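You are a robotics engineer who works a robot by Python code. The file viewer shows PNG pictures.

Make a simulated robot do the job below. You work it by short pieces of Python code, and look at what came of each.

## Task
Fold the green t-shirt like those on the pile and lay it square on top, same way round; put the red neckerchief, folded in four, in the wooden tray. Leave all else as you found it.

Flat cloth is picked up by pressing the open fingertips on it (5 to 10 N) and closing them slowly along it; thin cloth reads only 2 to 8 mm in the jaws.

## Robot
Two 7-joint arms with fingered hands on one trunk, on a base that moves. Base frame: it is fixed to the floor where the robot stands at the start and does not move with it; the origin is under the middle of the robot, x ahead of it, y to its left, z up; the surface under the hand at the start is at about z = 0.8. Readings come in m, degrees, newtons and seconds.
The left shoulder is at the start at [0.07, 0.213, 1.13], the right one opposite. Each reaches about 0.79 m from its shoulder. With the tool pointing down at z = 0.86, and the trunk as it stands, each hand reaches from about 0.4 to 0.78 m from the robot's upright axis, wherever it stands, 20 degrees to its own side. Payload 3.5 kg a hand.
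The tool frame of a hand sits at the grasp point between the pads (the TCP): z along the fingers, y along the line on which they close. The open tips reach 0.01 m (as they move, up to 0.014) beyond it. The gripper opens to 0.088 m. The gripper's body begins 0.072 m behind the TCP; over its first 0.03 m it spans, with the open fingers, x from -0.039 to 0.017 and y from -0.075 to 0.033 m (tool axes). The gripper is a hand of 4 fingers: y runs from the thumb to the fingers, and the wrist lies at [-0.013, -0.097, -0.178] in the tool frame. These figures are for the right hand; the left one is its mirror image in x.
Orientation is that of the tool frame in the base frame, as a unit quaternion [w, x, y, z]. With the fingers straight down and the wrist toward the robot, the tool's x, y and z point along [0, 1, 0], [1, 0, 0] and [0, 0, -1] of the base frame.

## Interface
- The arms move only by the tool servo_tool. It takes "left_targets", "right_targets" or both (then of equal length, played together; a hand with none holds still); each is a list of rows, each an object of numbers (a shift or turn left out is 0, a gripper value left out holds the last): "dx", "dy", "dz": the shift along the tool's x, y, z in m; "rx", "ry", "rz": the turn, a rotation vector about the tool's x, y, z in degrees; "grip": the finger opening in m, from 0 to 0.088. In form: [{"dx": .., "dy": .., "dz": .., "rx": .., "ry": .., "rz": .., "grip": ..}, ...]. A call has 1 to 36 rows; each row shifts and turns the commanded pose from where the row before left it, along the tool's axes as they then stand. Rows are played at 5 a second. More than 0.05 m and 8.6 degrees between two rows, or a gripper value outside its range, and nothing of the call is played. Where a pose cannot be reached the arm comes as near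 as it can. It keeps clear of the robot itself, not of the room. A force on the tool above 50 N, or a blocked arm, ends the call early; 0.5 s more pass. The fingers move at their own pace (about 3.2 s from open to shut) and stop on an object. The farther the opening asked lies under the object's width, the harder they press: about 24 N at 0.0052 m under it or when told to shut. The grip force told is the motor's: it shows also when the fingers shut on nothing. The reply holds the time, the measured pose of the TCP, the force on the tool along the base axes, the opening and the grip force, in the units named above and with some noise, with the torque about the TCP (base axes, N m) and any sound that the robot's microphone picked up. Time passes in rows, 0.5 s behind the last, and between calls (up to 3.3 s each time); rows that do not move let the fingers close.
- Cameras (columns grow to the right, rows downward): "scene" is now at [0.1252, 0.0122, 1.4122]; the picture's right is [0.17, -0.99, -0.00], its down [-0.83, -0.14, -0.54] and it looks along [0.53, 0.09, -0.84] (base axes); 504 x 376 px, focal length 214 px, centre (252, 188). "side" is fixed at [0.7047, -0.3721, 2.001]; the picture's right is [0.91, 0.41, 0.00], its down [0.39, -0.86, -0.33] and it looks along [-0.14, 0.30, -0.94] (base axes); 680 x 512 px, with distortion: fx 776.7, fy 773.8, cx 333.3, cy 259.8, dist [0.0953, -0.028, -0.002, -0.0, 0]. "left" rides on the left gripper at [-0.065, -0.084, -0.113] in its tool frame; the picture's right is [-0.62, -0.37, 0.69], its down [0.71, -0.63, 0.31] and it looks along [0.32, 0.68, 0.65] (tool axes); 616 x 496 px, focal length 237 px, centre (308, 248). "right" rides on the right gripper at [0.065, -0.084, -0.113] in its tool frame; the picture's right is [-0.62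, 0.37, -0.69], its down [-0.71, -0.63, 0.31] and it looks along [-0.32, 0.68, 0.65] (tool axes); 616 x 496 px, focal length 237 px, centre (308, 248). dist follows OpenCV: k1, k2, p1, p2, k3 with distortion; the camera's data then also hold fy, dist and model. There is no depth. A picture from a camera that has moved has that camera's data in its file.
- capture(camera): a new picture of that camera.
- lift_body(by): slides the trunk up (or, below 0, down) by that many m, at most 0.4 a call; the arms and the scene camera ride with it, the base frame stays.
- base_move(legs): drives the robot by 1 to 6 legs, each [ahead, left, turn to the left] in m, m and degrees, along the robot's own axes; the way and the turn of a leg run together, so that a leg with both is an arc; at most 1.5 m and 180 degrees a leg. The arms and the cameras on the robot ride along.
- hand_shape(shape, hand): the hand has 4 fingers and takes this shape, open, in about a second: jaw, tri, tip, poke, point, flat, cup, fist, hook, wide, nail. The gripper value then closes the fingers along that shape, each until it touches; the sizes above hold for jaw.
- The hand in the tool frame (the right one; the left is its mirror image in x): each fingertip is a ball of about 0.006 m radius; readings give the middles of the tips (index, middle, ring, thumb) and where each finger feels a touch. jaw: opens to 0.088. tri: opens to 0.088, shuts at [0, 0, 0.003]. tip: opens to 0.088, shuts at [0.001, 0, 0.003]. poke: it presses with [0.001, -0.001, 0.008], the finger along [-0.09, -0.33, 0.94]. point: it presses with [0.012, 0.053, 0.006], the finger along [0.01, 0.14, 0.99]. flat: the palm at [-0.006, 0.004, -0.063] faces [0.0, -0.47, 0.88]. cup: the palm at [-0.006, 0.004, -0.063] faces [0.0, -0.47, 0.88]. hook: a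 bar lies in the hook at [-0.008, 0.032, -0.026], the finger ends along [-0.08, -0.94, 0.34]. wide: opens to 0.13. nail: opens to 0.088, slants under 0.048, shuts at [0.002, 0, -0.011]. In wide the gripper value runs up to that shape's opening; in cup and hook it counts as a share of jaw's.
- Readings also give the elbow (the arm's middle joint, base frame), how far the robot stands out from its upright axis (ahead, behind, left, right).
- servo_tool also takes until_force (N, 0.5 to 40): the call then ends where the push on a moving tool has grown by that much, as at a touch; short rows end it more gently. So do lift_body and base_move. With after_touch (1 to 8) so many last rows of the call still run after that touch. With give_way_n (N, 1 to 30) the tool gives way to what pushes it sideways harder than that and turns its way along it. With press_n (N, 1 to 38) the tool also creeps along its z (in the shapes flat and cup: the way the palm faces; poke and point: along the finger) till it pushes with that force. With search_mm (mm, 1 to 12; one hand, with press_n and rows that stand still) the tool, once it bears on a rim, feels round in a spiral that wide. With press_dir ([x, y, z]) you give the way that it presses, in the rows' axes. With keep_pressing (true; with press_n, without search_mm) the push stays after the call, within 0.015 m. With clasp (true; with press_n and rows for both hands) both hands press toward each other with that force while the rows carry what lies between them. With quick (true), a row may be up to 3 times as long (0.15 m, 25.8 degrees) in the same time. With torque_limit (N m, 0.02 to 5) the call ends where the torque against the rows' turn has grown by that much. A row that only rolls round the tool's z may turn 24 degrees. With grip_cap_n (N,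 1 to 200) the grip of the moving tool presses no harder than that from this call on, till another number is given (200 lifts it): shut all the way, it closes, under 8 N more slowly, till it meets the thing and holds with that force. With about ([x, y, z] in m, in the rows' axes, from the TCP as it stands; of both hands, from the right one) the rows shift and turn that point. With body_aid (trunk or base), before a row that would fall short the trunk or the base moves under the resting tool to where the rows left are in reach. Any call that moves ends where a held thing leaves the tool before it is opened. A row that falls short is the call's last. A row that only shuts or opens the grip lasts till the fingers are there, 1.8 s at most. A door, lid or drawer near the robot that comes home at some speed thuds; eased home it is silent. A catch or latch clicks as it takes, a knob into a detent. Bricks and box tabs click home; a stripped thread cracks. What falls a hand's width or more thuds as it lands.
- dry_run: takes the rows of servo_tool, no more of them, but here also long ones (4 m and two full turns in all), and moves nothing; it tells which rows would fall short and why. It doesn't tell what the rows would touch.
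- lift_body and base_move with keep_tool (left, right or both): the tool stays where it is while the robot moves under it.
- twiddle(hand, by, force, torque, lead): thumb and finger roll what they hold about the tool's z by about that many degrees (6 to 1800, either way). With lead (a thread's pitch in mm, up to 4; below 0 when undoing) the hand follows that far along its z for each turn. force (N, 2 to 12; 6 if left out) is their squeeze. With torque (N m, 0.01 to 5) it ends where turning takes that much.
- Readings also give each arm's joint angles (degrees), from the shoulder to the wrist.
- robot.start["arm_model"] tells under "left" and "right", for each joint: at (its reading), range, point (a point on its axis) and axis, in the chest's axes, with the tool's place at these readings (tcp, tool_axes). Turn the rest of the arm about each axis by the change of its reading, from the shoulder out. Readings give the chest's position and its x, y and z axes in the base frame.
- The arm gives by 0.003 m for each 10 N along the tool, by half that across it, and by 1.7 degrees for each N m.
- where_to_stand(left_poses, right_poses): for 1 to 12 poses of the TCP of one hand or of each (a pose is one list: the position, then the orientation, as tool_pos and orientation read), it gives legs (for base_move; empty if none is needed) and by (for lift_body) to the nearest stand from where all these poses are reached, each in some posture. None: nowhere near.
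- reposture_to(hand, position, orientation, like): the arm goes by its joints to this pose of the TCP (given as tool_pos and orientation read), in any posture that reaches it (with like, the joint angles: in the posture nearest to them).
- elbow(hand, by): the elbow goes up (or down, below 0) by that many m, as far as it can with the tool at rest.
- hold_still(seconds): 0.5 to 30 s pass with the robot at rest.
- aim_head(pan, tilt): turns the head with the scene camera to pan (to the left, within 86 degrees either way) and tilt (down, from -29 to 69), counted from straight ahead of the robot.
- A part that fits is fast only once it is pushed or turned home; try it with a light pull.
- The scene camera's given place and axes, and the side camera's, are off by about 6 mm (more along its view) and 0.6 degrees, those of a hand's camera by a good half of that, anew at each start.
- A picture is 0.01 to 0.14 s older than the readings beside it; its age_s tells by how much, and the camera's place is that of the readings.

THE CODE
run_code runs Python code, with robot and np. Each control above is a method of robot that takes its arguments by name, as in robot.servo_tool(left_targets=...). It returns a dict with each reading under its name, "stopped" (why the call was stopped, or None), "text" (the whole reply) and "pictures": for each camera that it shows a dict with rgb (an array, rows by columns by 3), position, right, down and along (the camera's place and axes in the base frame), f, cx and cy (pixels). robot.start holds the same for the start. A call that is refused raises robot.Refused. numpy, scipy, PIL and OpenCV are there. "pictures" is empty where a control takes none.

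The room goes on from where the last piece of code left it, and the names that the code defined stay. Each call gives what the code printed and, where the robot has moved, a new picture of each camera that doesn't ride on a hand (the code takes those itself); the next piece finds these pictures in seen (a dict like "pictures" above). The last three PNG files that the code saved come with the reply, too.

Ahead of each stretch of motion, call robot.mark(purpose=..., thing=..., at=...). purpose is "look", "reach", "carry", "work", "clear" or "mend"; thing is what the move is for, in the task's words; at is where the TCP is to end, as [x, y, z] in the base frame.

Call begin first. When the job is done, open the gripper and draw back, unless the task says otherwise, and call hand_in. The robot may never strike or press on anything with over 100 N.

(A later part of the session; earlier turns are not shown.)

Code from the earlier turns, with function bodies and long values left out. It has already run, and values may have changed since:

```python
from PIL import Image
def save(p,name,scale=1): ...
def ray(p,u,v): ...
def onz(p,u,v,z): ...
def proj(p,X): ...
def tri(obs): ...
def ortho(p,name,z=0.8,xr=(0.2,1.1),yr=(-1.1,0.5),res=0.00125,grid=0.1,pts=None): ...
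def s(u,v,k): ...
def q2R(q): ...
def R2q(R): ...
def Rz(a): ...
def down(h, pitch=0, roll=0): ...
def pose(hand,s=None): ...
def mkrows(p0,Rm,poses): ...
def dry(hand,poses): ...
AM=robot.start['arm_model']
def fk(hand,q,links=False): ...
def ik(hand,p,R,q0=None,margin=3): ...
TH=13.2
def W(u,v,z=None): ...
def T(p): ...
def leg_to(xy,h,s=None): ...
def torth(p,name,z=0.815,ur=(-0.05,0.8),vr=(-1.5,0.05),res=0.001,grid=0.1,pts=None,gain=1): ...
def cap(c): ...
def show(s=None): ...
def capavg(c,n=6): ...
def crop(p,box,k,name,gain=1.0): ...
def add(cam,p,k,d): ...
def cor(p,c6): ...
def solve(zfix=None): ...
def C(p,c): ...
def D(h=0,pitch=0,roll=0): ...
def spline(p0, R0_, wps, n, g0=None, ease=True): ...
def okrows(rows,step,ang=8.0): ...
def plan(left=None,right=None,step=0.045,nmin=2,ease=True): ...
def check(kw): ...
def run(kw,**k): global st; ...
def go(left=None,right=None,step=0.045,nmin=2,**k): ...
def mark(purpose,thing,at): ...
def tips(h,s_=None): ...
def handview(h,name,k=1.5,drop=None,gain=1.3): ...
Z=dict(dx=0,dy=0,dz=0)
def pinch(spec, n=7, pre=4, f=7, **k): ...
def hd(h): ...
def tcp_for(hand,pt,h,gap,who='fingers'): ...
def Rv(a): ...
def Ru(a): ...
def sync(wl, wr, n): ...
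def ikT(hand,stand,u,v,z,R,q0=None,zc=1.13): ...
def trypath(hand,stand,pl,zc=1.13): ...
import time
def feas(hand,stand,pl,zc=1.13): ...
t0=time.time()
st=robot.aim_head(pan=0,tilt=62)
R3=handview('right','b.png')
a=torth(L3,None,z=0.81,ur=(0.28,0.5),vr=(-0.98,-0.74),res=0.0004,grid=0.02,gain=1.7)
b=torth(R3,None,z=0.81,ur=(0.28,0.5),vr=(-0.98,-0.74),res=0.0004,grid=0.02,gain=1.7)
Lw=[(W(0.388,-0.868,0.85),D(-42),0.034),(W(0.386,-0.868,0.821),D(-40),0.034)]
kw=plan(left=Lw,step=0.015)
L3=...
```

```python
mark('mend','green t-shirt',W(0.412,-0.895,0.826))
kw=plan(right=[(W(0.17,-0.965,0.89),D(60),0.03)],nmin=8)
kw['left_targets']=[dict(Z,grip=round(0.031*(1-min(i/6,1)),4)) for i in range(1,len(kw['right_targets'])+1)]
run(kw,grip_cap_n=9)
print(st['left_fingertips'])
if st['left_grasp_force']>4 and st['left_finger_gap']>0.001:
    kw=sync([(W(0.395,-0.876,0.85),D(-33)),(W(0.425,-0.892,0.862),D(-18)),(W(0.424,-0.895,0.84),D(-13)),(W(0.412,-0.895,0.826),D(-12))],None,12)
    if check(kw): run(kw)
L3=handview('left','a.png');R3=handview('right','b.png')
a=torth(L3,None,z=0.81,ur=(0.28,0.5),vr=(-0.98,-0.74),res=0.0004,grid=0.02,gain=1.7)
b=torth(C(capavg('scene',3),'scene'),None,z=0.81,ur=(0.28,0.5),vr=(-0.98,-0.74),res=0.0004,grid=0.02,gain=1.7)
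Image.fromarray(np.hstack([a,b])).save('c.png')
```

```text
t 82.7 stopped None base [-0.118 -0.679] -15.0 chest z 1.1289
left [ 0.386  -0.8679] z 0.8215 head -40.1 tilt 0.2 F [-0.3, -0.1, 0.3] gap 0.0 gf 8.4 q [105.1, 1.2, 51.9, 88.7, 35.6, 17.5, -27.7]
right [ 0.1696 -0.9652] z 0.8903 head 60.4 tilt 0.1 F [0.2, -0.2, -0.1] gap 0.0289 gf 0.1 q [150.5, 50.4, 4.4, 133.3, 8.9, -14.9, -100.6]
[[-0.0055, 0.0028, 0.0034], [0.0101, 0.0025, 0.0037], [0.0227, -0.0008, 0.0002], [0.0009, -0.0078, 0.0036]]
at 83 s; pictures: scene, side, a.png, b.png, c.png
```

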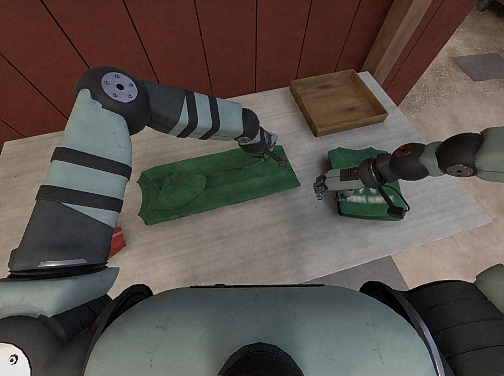

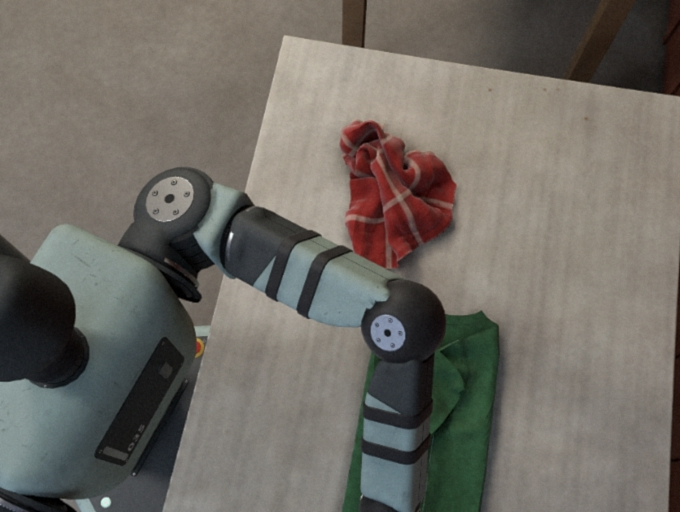

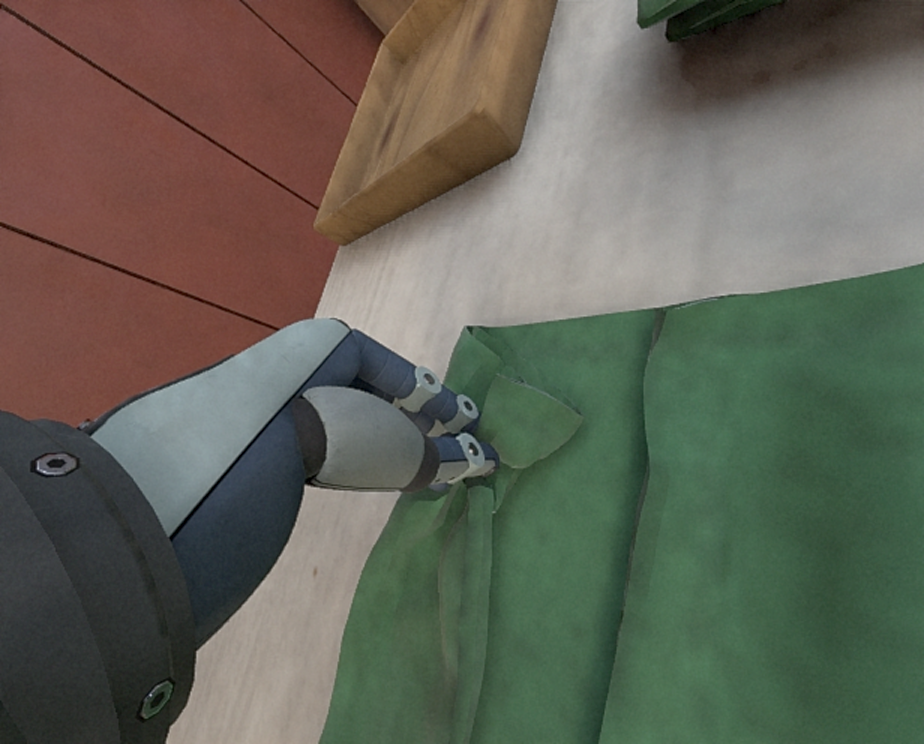

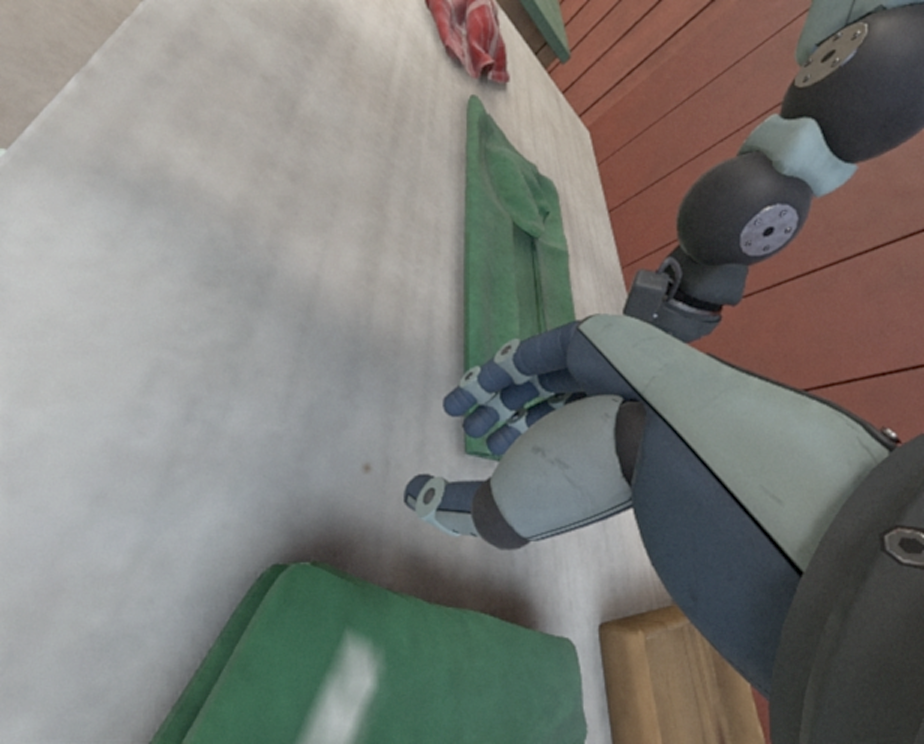

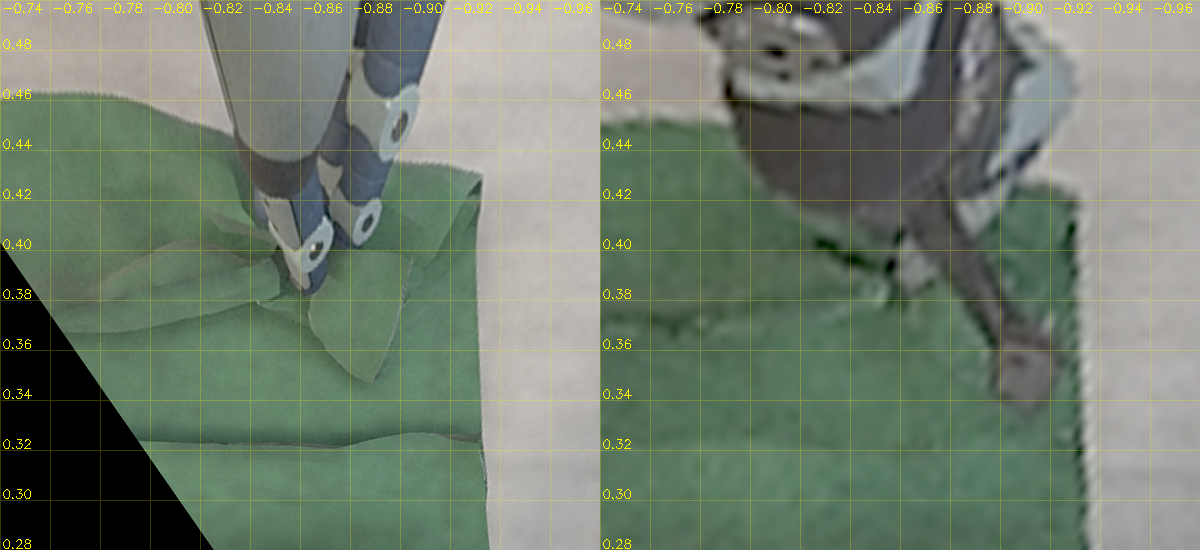

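```python
kw=sync([(W(0.395,-0.876,0.848),D(-33)),(W(0.425,-0.892,0.858),D(-18)),(W(0.424,-0.895,0.84),D(-13)),(W(0.412,-0.895,0.826),D(-12))],None,12)
if check(kw): run(kw)
print(st['left_fingertips'])
L3=handview('left','a.png')
a=torth(L3,None,z=0.81,ur=(0.28,0.5),vr=(-0.98,-0.74),res=0.0004,grid=0.02,gain=1.7)
b=torth(C(capavg('scene',3),'scene'),None,z=0.81,ur=(0.28,0.5),vr=(-0.98,-0.74),res=0.0004,grid=0.02,gain=1.7)
Image.fromarray(np.hstack([a,b])).save('c.png')
```

```text
t 86.3 stopped None base [-0.118 -0.679] -15.0 chest z 1.1289
left [ 0.4126 -0.8953] z 0.8259 head -11.7 tilt 0.1 F [-0.1, -0.1, 0.1] gap 0.0 gf 9.2 q [100.9, -13.9, 55.3, 67.1, 56.9, 13.6, -2.2]
right [ 0.1699 -0.9652] z 0.8902 head 60.4 tilt 0.2 F [0.3, -0.1, -0.1] gap 0.0289 gf 0.1 q [150.5, 50.2, 4.5, 133.3, 8.9, -14.9, -100.5]
[[-0.002, 0.0024, 0.0041], [0.0093, 0.0028, 0.0037], [0.0227, -0.0008, 0.0002], [0.0036, -0.007, 0.0034]]
at 86 s; pictures: scene, side, a.png, c.png
```

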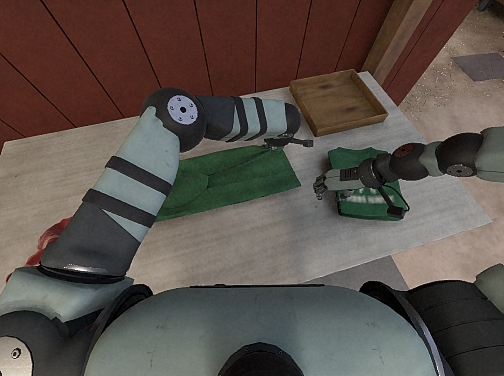

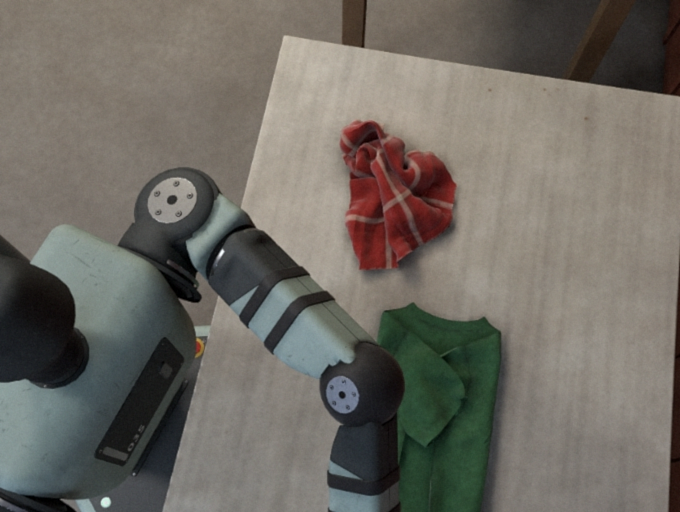

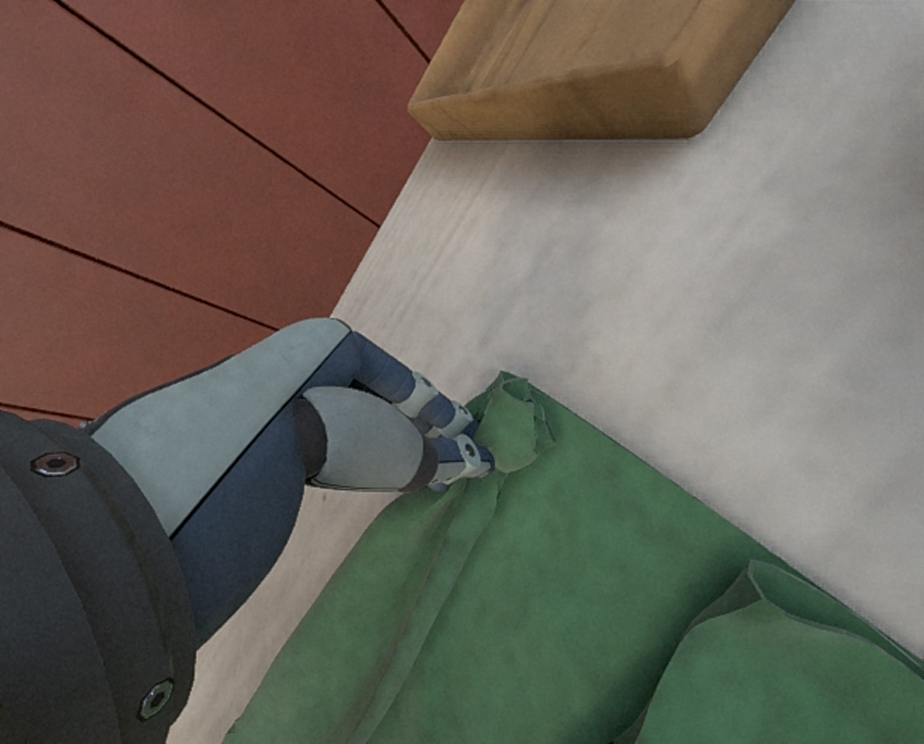

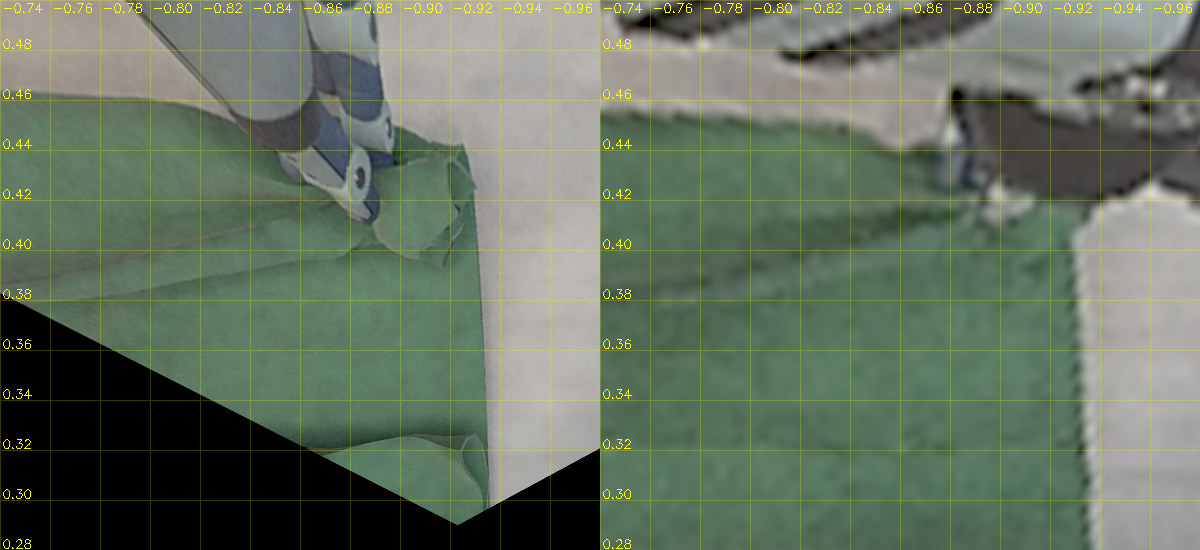

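```python
Lw=[(W(0.405,-0.897,0.821),D(-12,-3),0.022),(W(0.385,-0.901,0.818),D(-14,-6),0.026),(W(0.368,-0.905,0.819),D(-16,-6),0.028),(W(0.37,-0.903,0.85),D(-30),0.028),(W(0.42,-0.90,0.848),D(-78),0.028)]
kw=sync(Lw,None,20); kw['left_targets']=[dict(Z,grip=0.016),dict(Z,grip=0.016)]+kw['left_targets']
if check(kw):
    mark('mend','green t-shirt',Lw[-1][0]); run(kw)
    mark('reach','green t-shirt',W(0.272,-0.912,0.845))
    go(right=[(W(0.272,-0.912,0.845),D(72),0.028)],step=0.03)
    L3=handview('left','a.png',drop=0.808);R3=handview('right','b.png',drop=0.808)
    a=torth(L3,None,z=0.808,ur=(0.22,0.5),vr=(-0.98,-0.78),res=0.0004,grid=0.02,gain=1.7,pts=[T(t) for t in tips('left')])
    b=torth(R3,None,z=0.808,ur=(0.22,0.5),vr=(-0.98,-0.78),res=0.0004,grid=0.02,gain=1.7,pts=[T(t) for t in tips('right')])
    Image.fromarray(np.hstack([a,b])).save('c.png')
```

```text
t 91.9 stopped None base [-0.118 -0.679] -15.0 chest z 1.1305
left [ 0.4202 -0.8999] z 0.8476 head -78.2 tilt 0.3 F [-0.2, -0.1, 0.0] gap 0.0266 gf 0.1 q [103.8, 0.4, 45.7, 67.8, 13.4, -17.5, -65.7]
right [ 0.1699 -0.9652] z 0.8902 head 60.4 tilt 0.2 F [-0.1, 0.3, 0.5] gap 0.0289 gf 0.1 q [150.2, 50.3, 4.5, 133.3, 8.8, -14.7, -100.8]
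t 93.4 stopped None base [-0.118 -0.679] -15.0 chest z 1.1304
left [ 0.4203 -0.9001] z 0.8475 head -78.1 tilt 0.3 F [-0.3, -0.5, 0.0] gap 0.0266 gf 0.1 q [103.9, 0.4, 45.7, 68.0, 13.5, -17.3, -65.6]
right [ 0.2726 -0.9117] z 0.8456 head 71.8 tilt 0.1 F [0.0, -0.2, 0.0] gap 0.0274 gf 0.1 q [122.5, 31.2, 23.8, 109.8, -0.2, -20.9, -98.1]
at 93 s; pictures: scene, side, a.png, b.png, c.png
```

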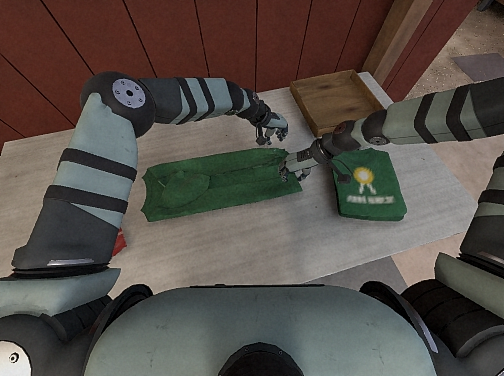

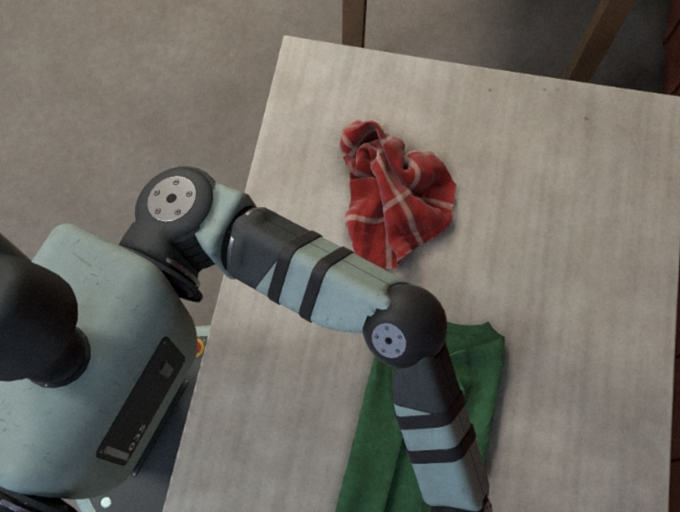

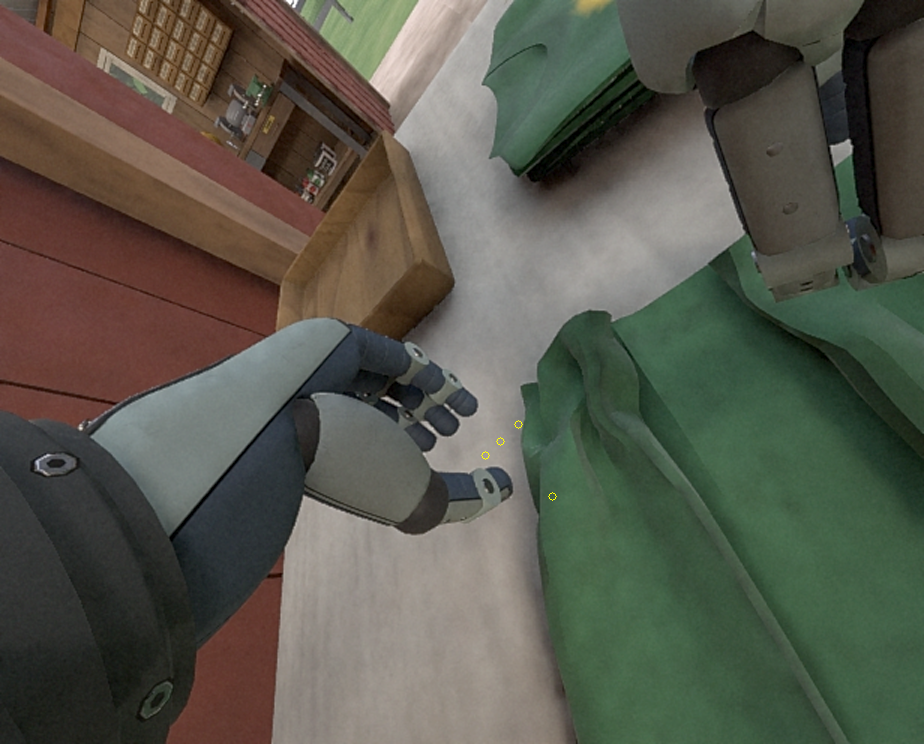

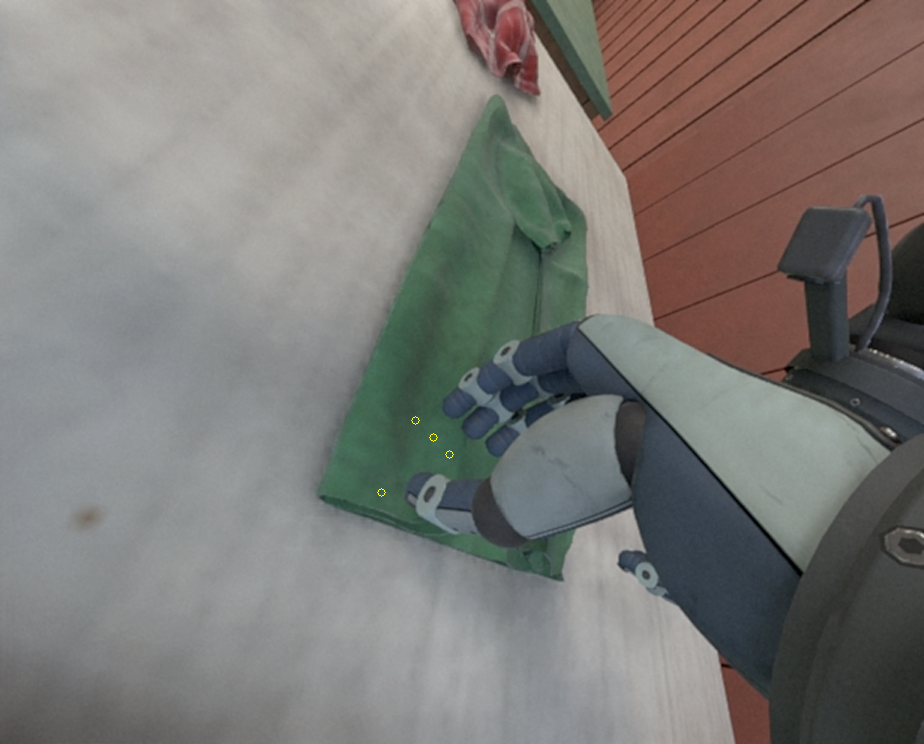

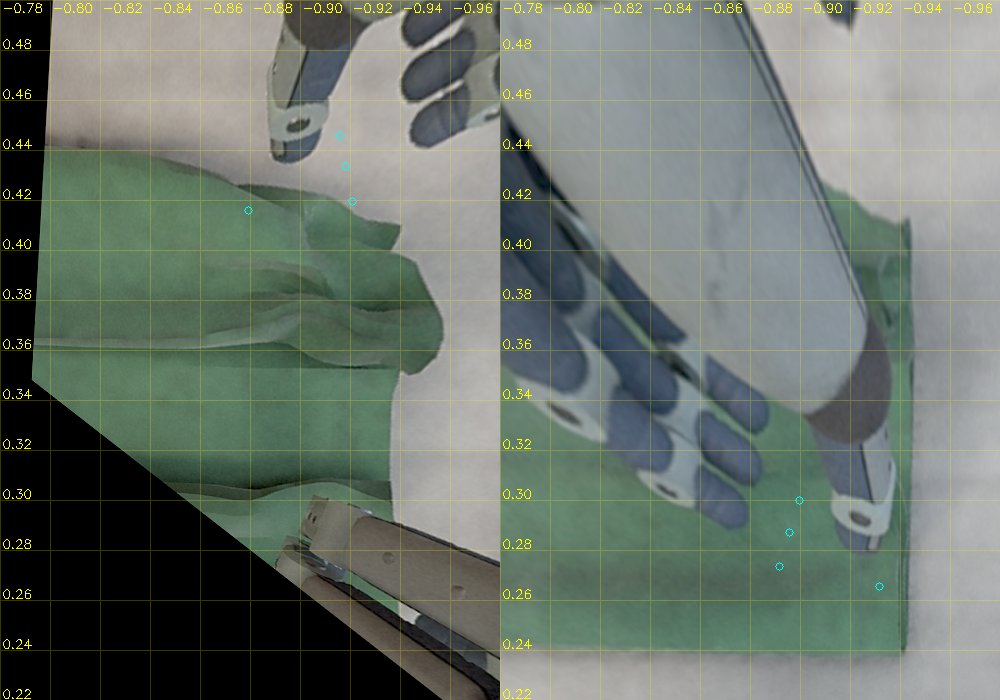

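```python
S6=C(capavg('scene',5),'scene'); D6=C(capavg('side',4),'side')
a=torth(S6,None,z=0.808,ur=(0.17,0.52),vr=(-1.0,-0.38),res=0.0006,grid=0.05,gain=1.5)
b=torth(D6,None,z=0.808,ur=(0.17,0.52),vr=(-1.0,-0.38),res=0.0006,grid=0.05,gain=1.5)
Image.fromarray(np.vstack([a,b])).save('a.png')
L6=C(capavg('left',4),'left'); crop(L6,(300,170,500,370),5,'b.png',1.7)
```

```text
at 93 s; pictures: a.png, b.png
```

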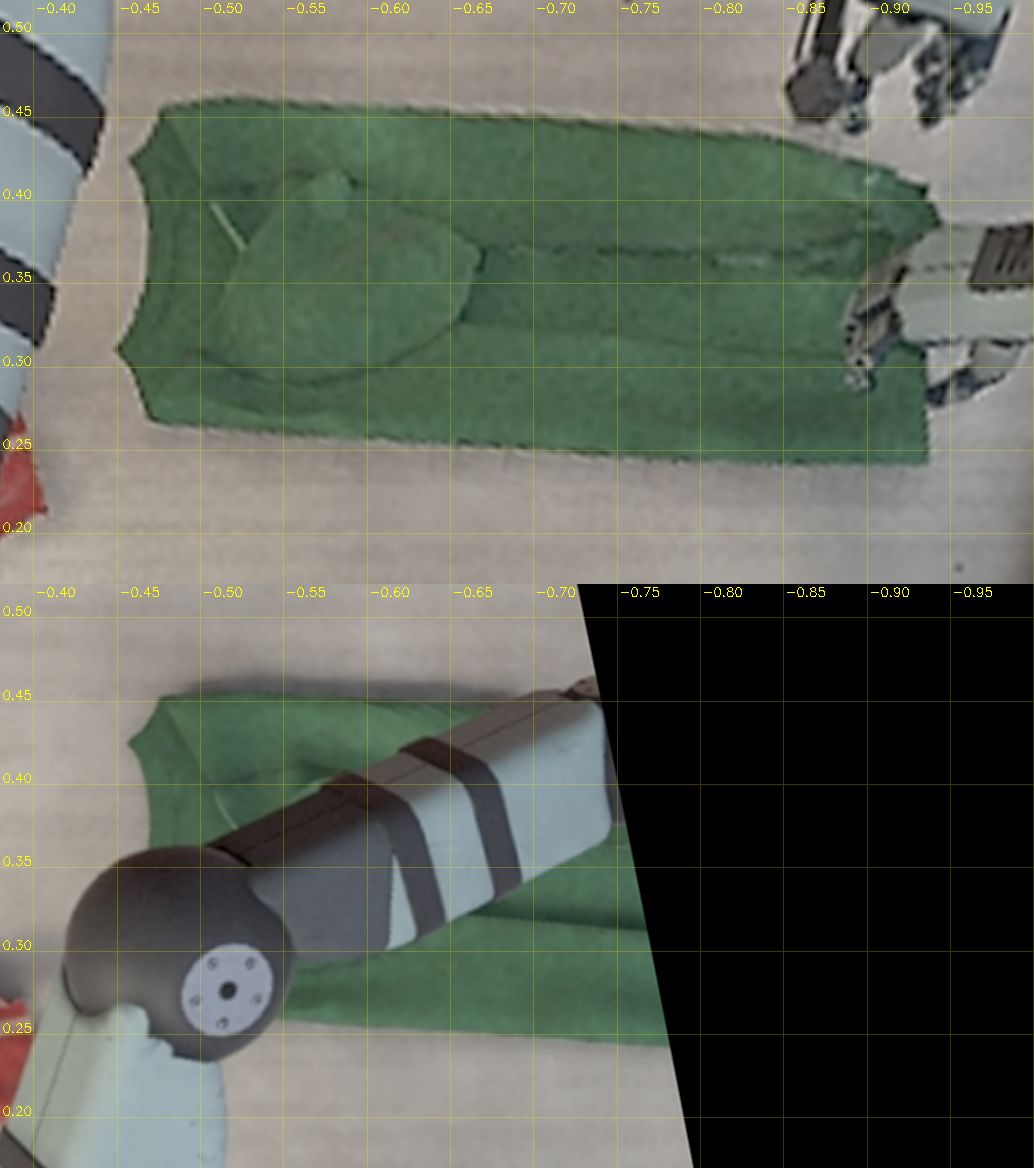

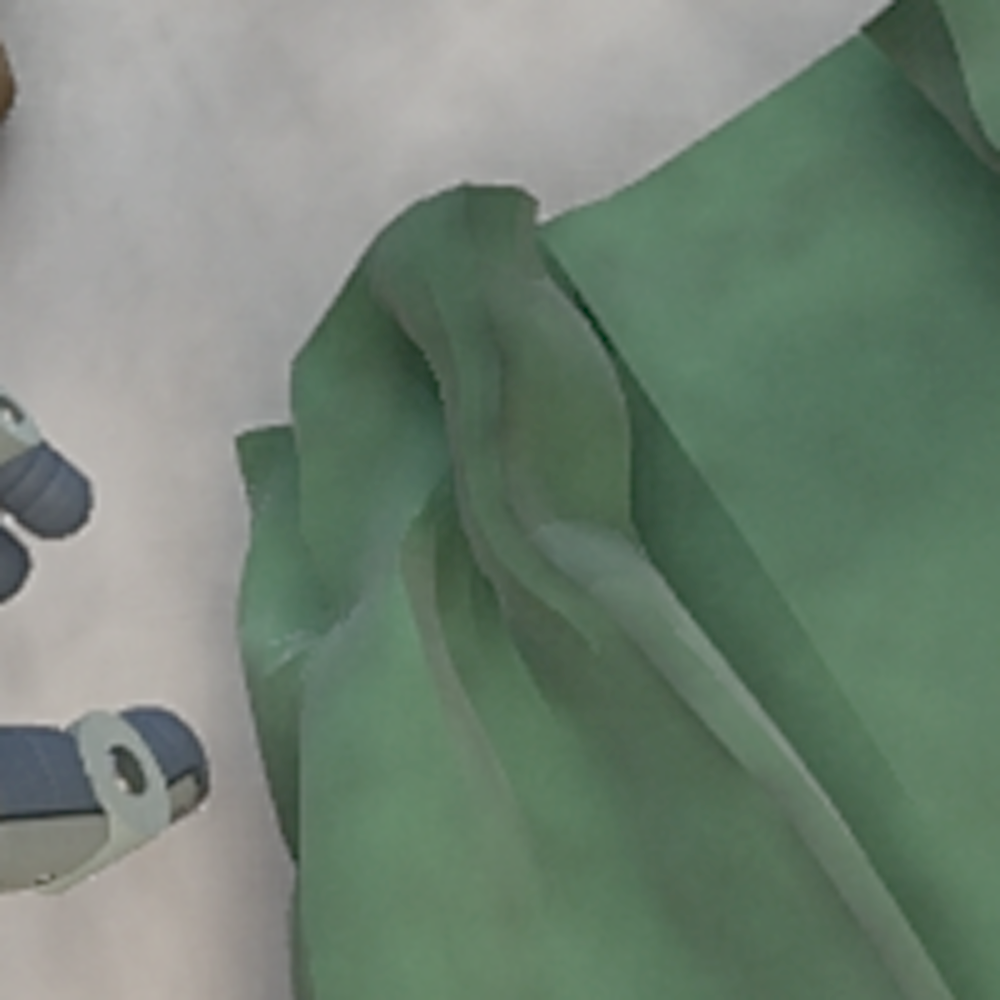

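```python
mark('reach','green t-shirt',W(0.259,-0.903,0.813))
go(left=[(W(0.396,-0.910,0.836),D(-80),0.034),(W(0.395,-0.911,0.823),D(-80),0.034)],right=[(W(0.259,-0.914,0.835),D(72),0.031),(W(0.258,-0.914,0.823),D(72),0.031)],step=0.012)
pinch({'left':(0.034,1.0),'right':(0.031,-0.85)},n=7,pre=5,f=4.5,grip_cap_n=10)
print(st['left_fingertips'],st['right_fingertips'])
L3=handview('left','a.png');R3=handview('right','b.png')
a=crop(L3,(250,210,400,360),5,None,1.6);b=crop(R3,(230,220,380,370),5,None,1.6)
Image.fromarray(np.hstack([a,b])).save('c.png')
```

```text
t 94.8 stopped None base [-0.118 -0.679] -15.0 chest z 1.129
left [ 0.3947 -0.9116] z 0.8235 head -80.1 tilt 0.1 F [-0.1, -0.2, 0.0] gap 0.0318 gf 0.0 q [101.3, -1.0, 46.9, 69.6, 14.0, -13.8, -67.2]
right [ 0.2579 -0.9147] z 0.8226 head 71.8 tilt 0.2 F [0.5, 0.2, 0.1] gap 0.0307 gf 0.0 q [120.1, 32.0, 22.1, 111.2, -1.5, -17.9, -100.8]
t 98.1 stopped None base [-0.118 -0.679] -15.0 chest z 1.129
left [ 0.392  -0.8954] z 0.8099 head -80.0 tilt 0.2 F [-0.3, -1.1, 5.0] gap 0.0104 gf 9.9 q [100.7, 1.3, 45.6, 72.8, 12.1, -11.5, -68.3]
right [ 0.2622 -0.9015] z 0.8132 head 71.8 tilt 0.3 F [-0.2, -1.1, 5.2] gap 0.01 gf 10.7 q [117.5, 29.9, 23.5, 110.1, -2.2, -16.0, -99.9]
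[[-0.005, 0.0101, 0.0033], [0.009, 0.0102, 0.002], [0.0228, 0.0069, 0.0009], [-0.0001, -0.0044, -0.0003]] [[0.0053, 0.0097, 0.0026], [-0.0093, 0.0095, 0.0021], [-0.0232, 0.0067, 0.0013], [-0.0001, -0.006, 0.0016]]
at 99 s; pictures: scene, side, a.png, b.png, c.png
```

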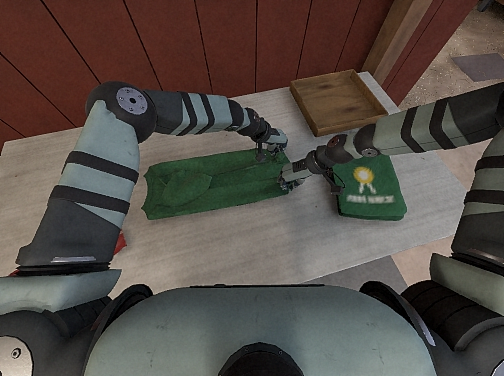

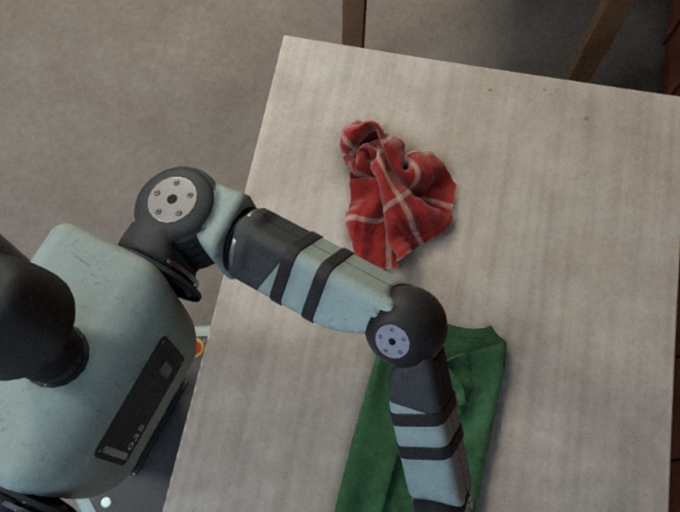

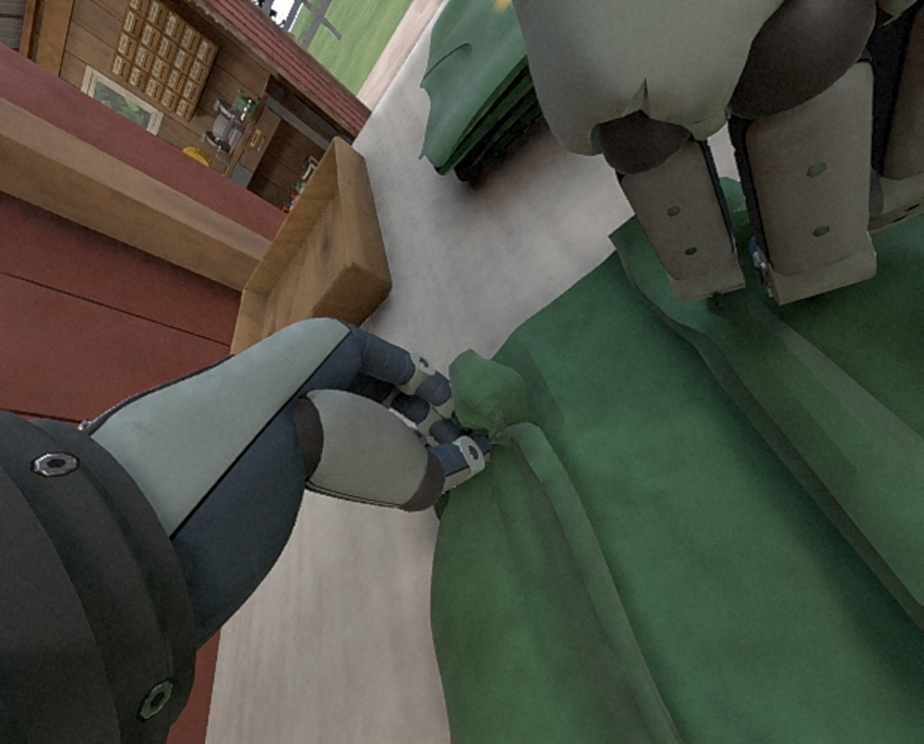

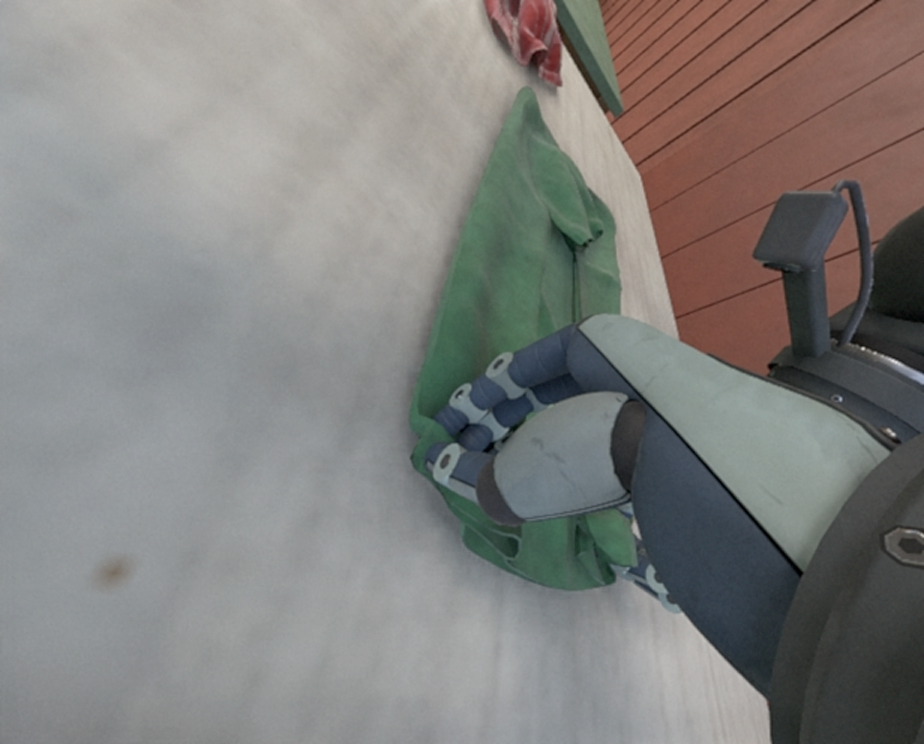

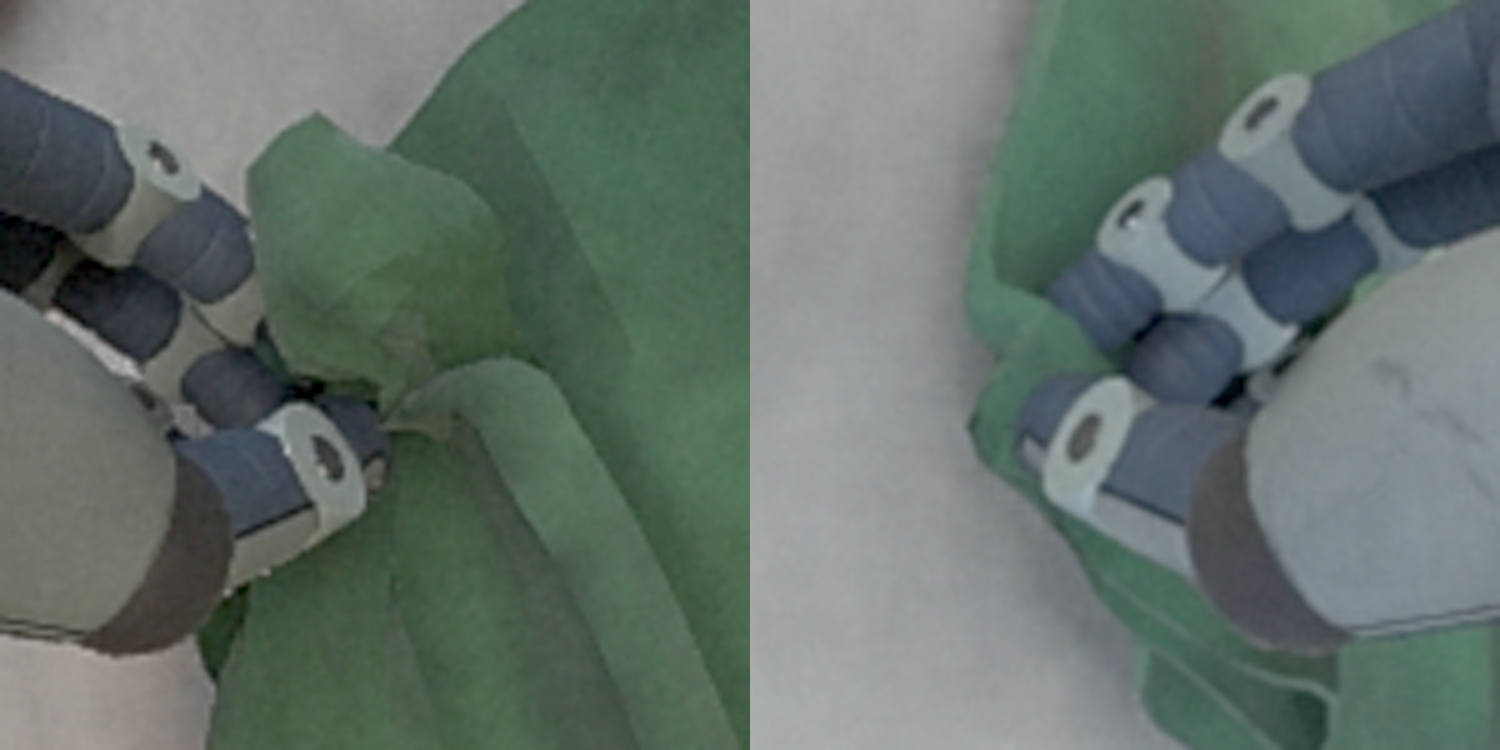

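```python
stand=(-0.125,-0.525,-15)
print('collar',feas('left',stand,[(0.41,-0.52,0.84,D(-100)),(0.41,-0.48,0.84,D(-100))]),feas('right',stand,[(0.28,-0.52,0.84,D(108)),(0.28,-0.48,0.84,D(108))]),
 'edge',feas('left',stand,[(0.425,-0.70,0.81,D(-88))]),feas('right',stand,[(0.275,-0.70,0.81,D(-70))]))
Lw=[(W(0.396,-0.872,0.855),D(-81)),(W(0.402,-0.825,0.922),D(-84)),(W(0.406,-0.775,0.975),D(-88))]
Rw=[(W(0.263,-0.876,0.856),D(74)),(W(0.266,-0.825,0.922),D(80)),(W(0.269,-0.772,0.975),D(87))]
kw=sync(Lw,Rw,12)
if check(kw):
    mark('work','green t-shirt',W(0.41,-0.52,0.84)); run(kw,grip_cap_n=12)
    if not st['stopped'] and st['left_grasp_force']>5 and st['right_grasp_force']>5:
        L3=handview('left','a.png');R3=handview('right','b.png')
```

```text
collar 0.0 0.0 edge 0.0 0.0
t 102.1 stopped None base [-0.118 -0.679] -15.0 chest z 1.1296
left [ 0.4054 -0.7745] z 0.9735 head -88.0 tilt 0.4 F [-0.1, -0.2, -0.4] gap 0.0052 gf 12.2 q [126.9, 22.5, 43.7, 92.6, 15.2, -29.5, -74.9]
right [ 0.2685 -0.7718] z 0.9719 head 87.4 tilt 0.1 F [0.0, -0.4, -0.2] gap 0.0026 gf 12.3 q [135.4, 16.5, 40.5, 110.8, 1.3, -32.2, -82.3]
at 102 s; pictures: scene, side, a.png, b.png
```

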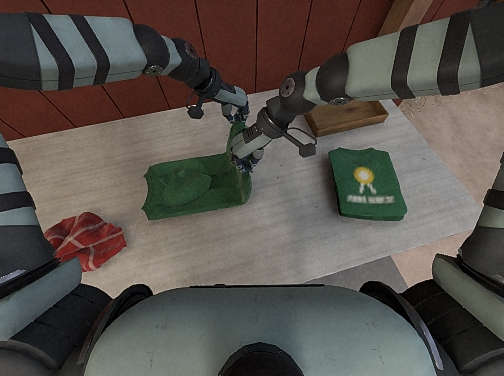

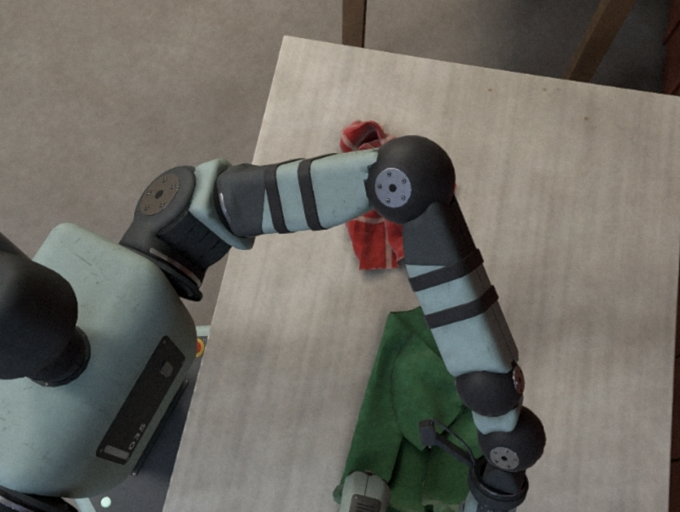

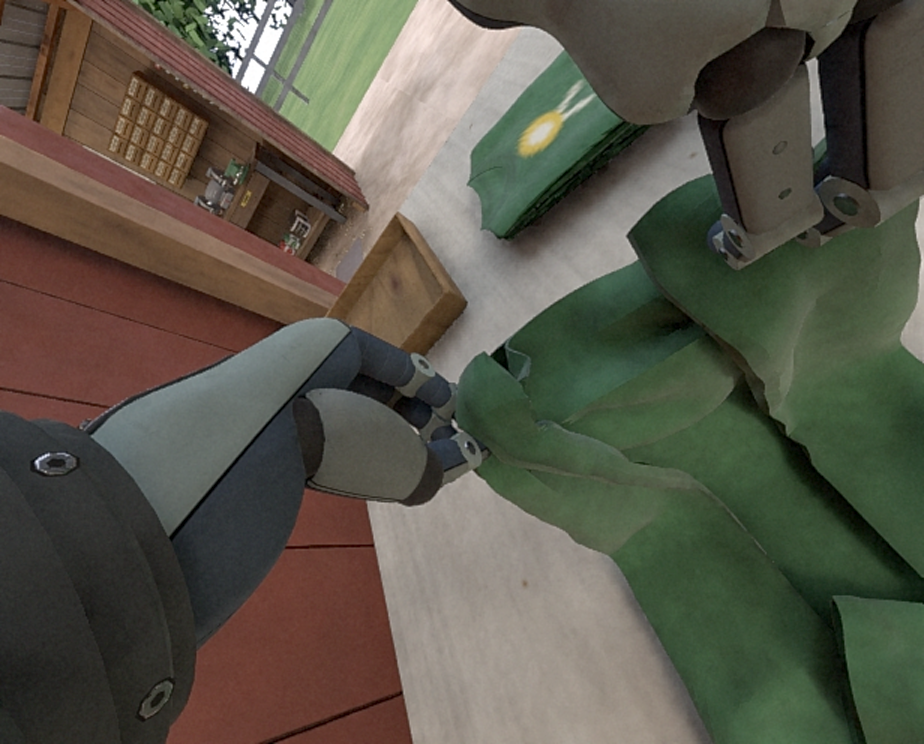

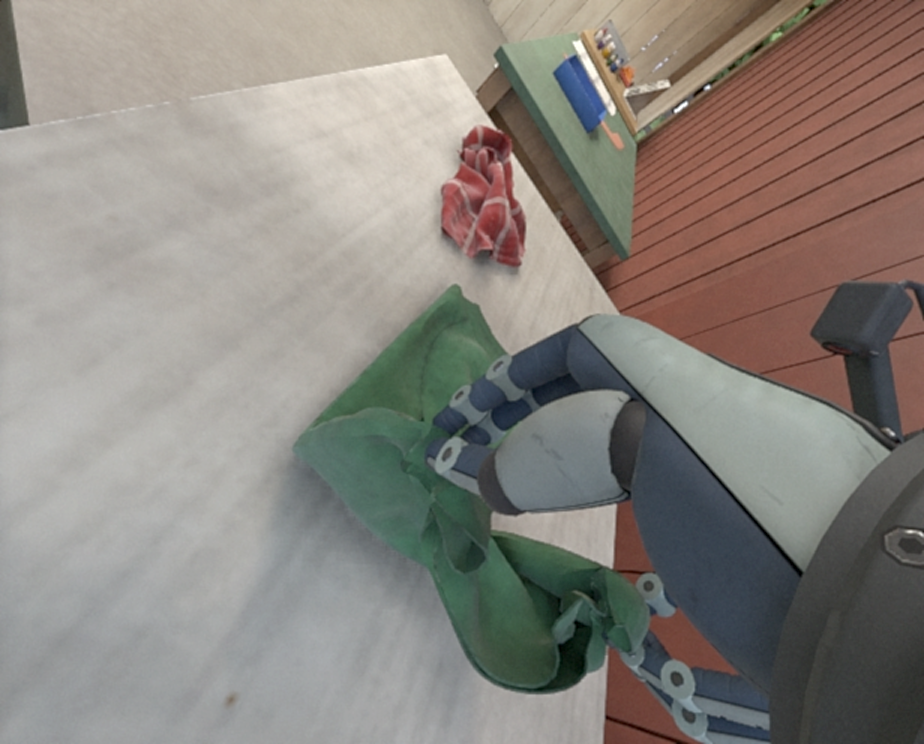

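```python
mark('work','green t-shirt',W(0.42,-0.525,0.845))
st=robot.base_move(legs=[leg_to(W(-0.122,-0.532),TH-15)]); show()
if not st['stopped']:
    Lw=[(W(0.422,-0.59,0.94),D(-93)),(W(0.428,-0.545,0.88),D(-96)),(W(0.43,-0.525,0.84),D(-97))]
    Rw=[(W(0.274,-0.585,0.94),D(95)),(W(0.277,-0.538,0.88),D(100)),(W(0.279,-0.518,0.838),D(103))]
    kw=sync(Lw,Rw,12)
    if check(kw): run(kw)
L3=handview('left','a.png');R3=handview('right','b.png')
a=torth(C(cap('scene'),'scene'),None,z=0.815,ur=(0.17,0.52),vr=(-0.85,-0.38),res=0.0006,grid=0.05,gain=1.5)
b=torth(C(cap('side'),'side'),None,z=0.815,ur=(0.17,0.52),vr=(-0.85,-0.38),res=0.0006,grid=0.05,gain=1.5)
Image.fromarray(np.hstack([a,b])).save('c.png')
```

```text
t 104.4 stopped None base [-0.122 -0.531] -15.0 chest z 1.1296
left [ 0.4022 -0.6271] z 0.9735 head -88.0 tilt 0.4 F [0.2, 0.0, 0.0] gap 0.0048 gf 12.1 q [126.9, 22.5, 43.7, 92.6, 15.2, -29.5, -74.9]
right [ 0.2654 -0.6241] z 0.9719 head 87.4 tilt 0.1 F [-0.1, 0.2, 0.0] gap 0.0026 gf 12.1 q [135.4, 16.5, 40.5, 110.8, 1.3, -32.2, -82.3]
t 108.0 stopped None base [-0.122 -0.531] -15.0 chest z 1.1298
left [ 0.4303 -0.5247] z 0.8405 head -96.9 tilt 0.1 F [-0.3, -0.2, 0.0] gap 0.0048 gf 12.2 q [112.8, 29.9, 30.4, 85.7, 3.0, -33.9, -96.9]
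right [ 0.2795 -0.5175] z 0.8383 head 103.0 tilt 0.3 F [0.4, -0.3, 0.5] gap 0.0019 gf 11.8 q [112.8, -7.6, 39.9, 89.8, -3.6, -29.6, -91.7]
at 108 s; pictures: scene, side, a.png, b.png, c.png
```

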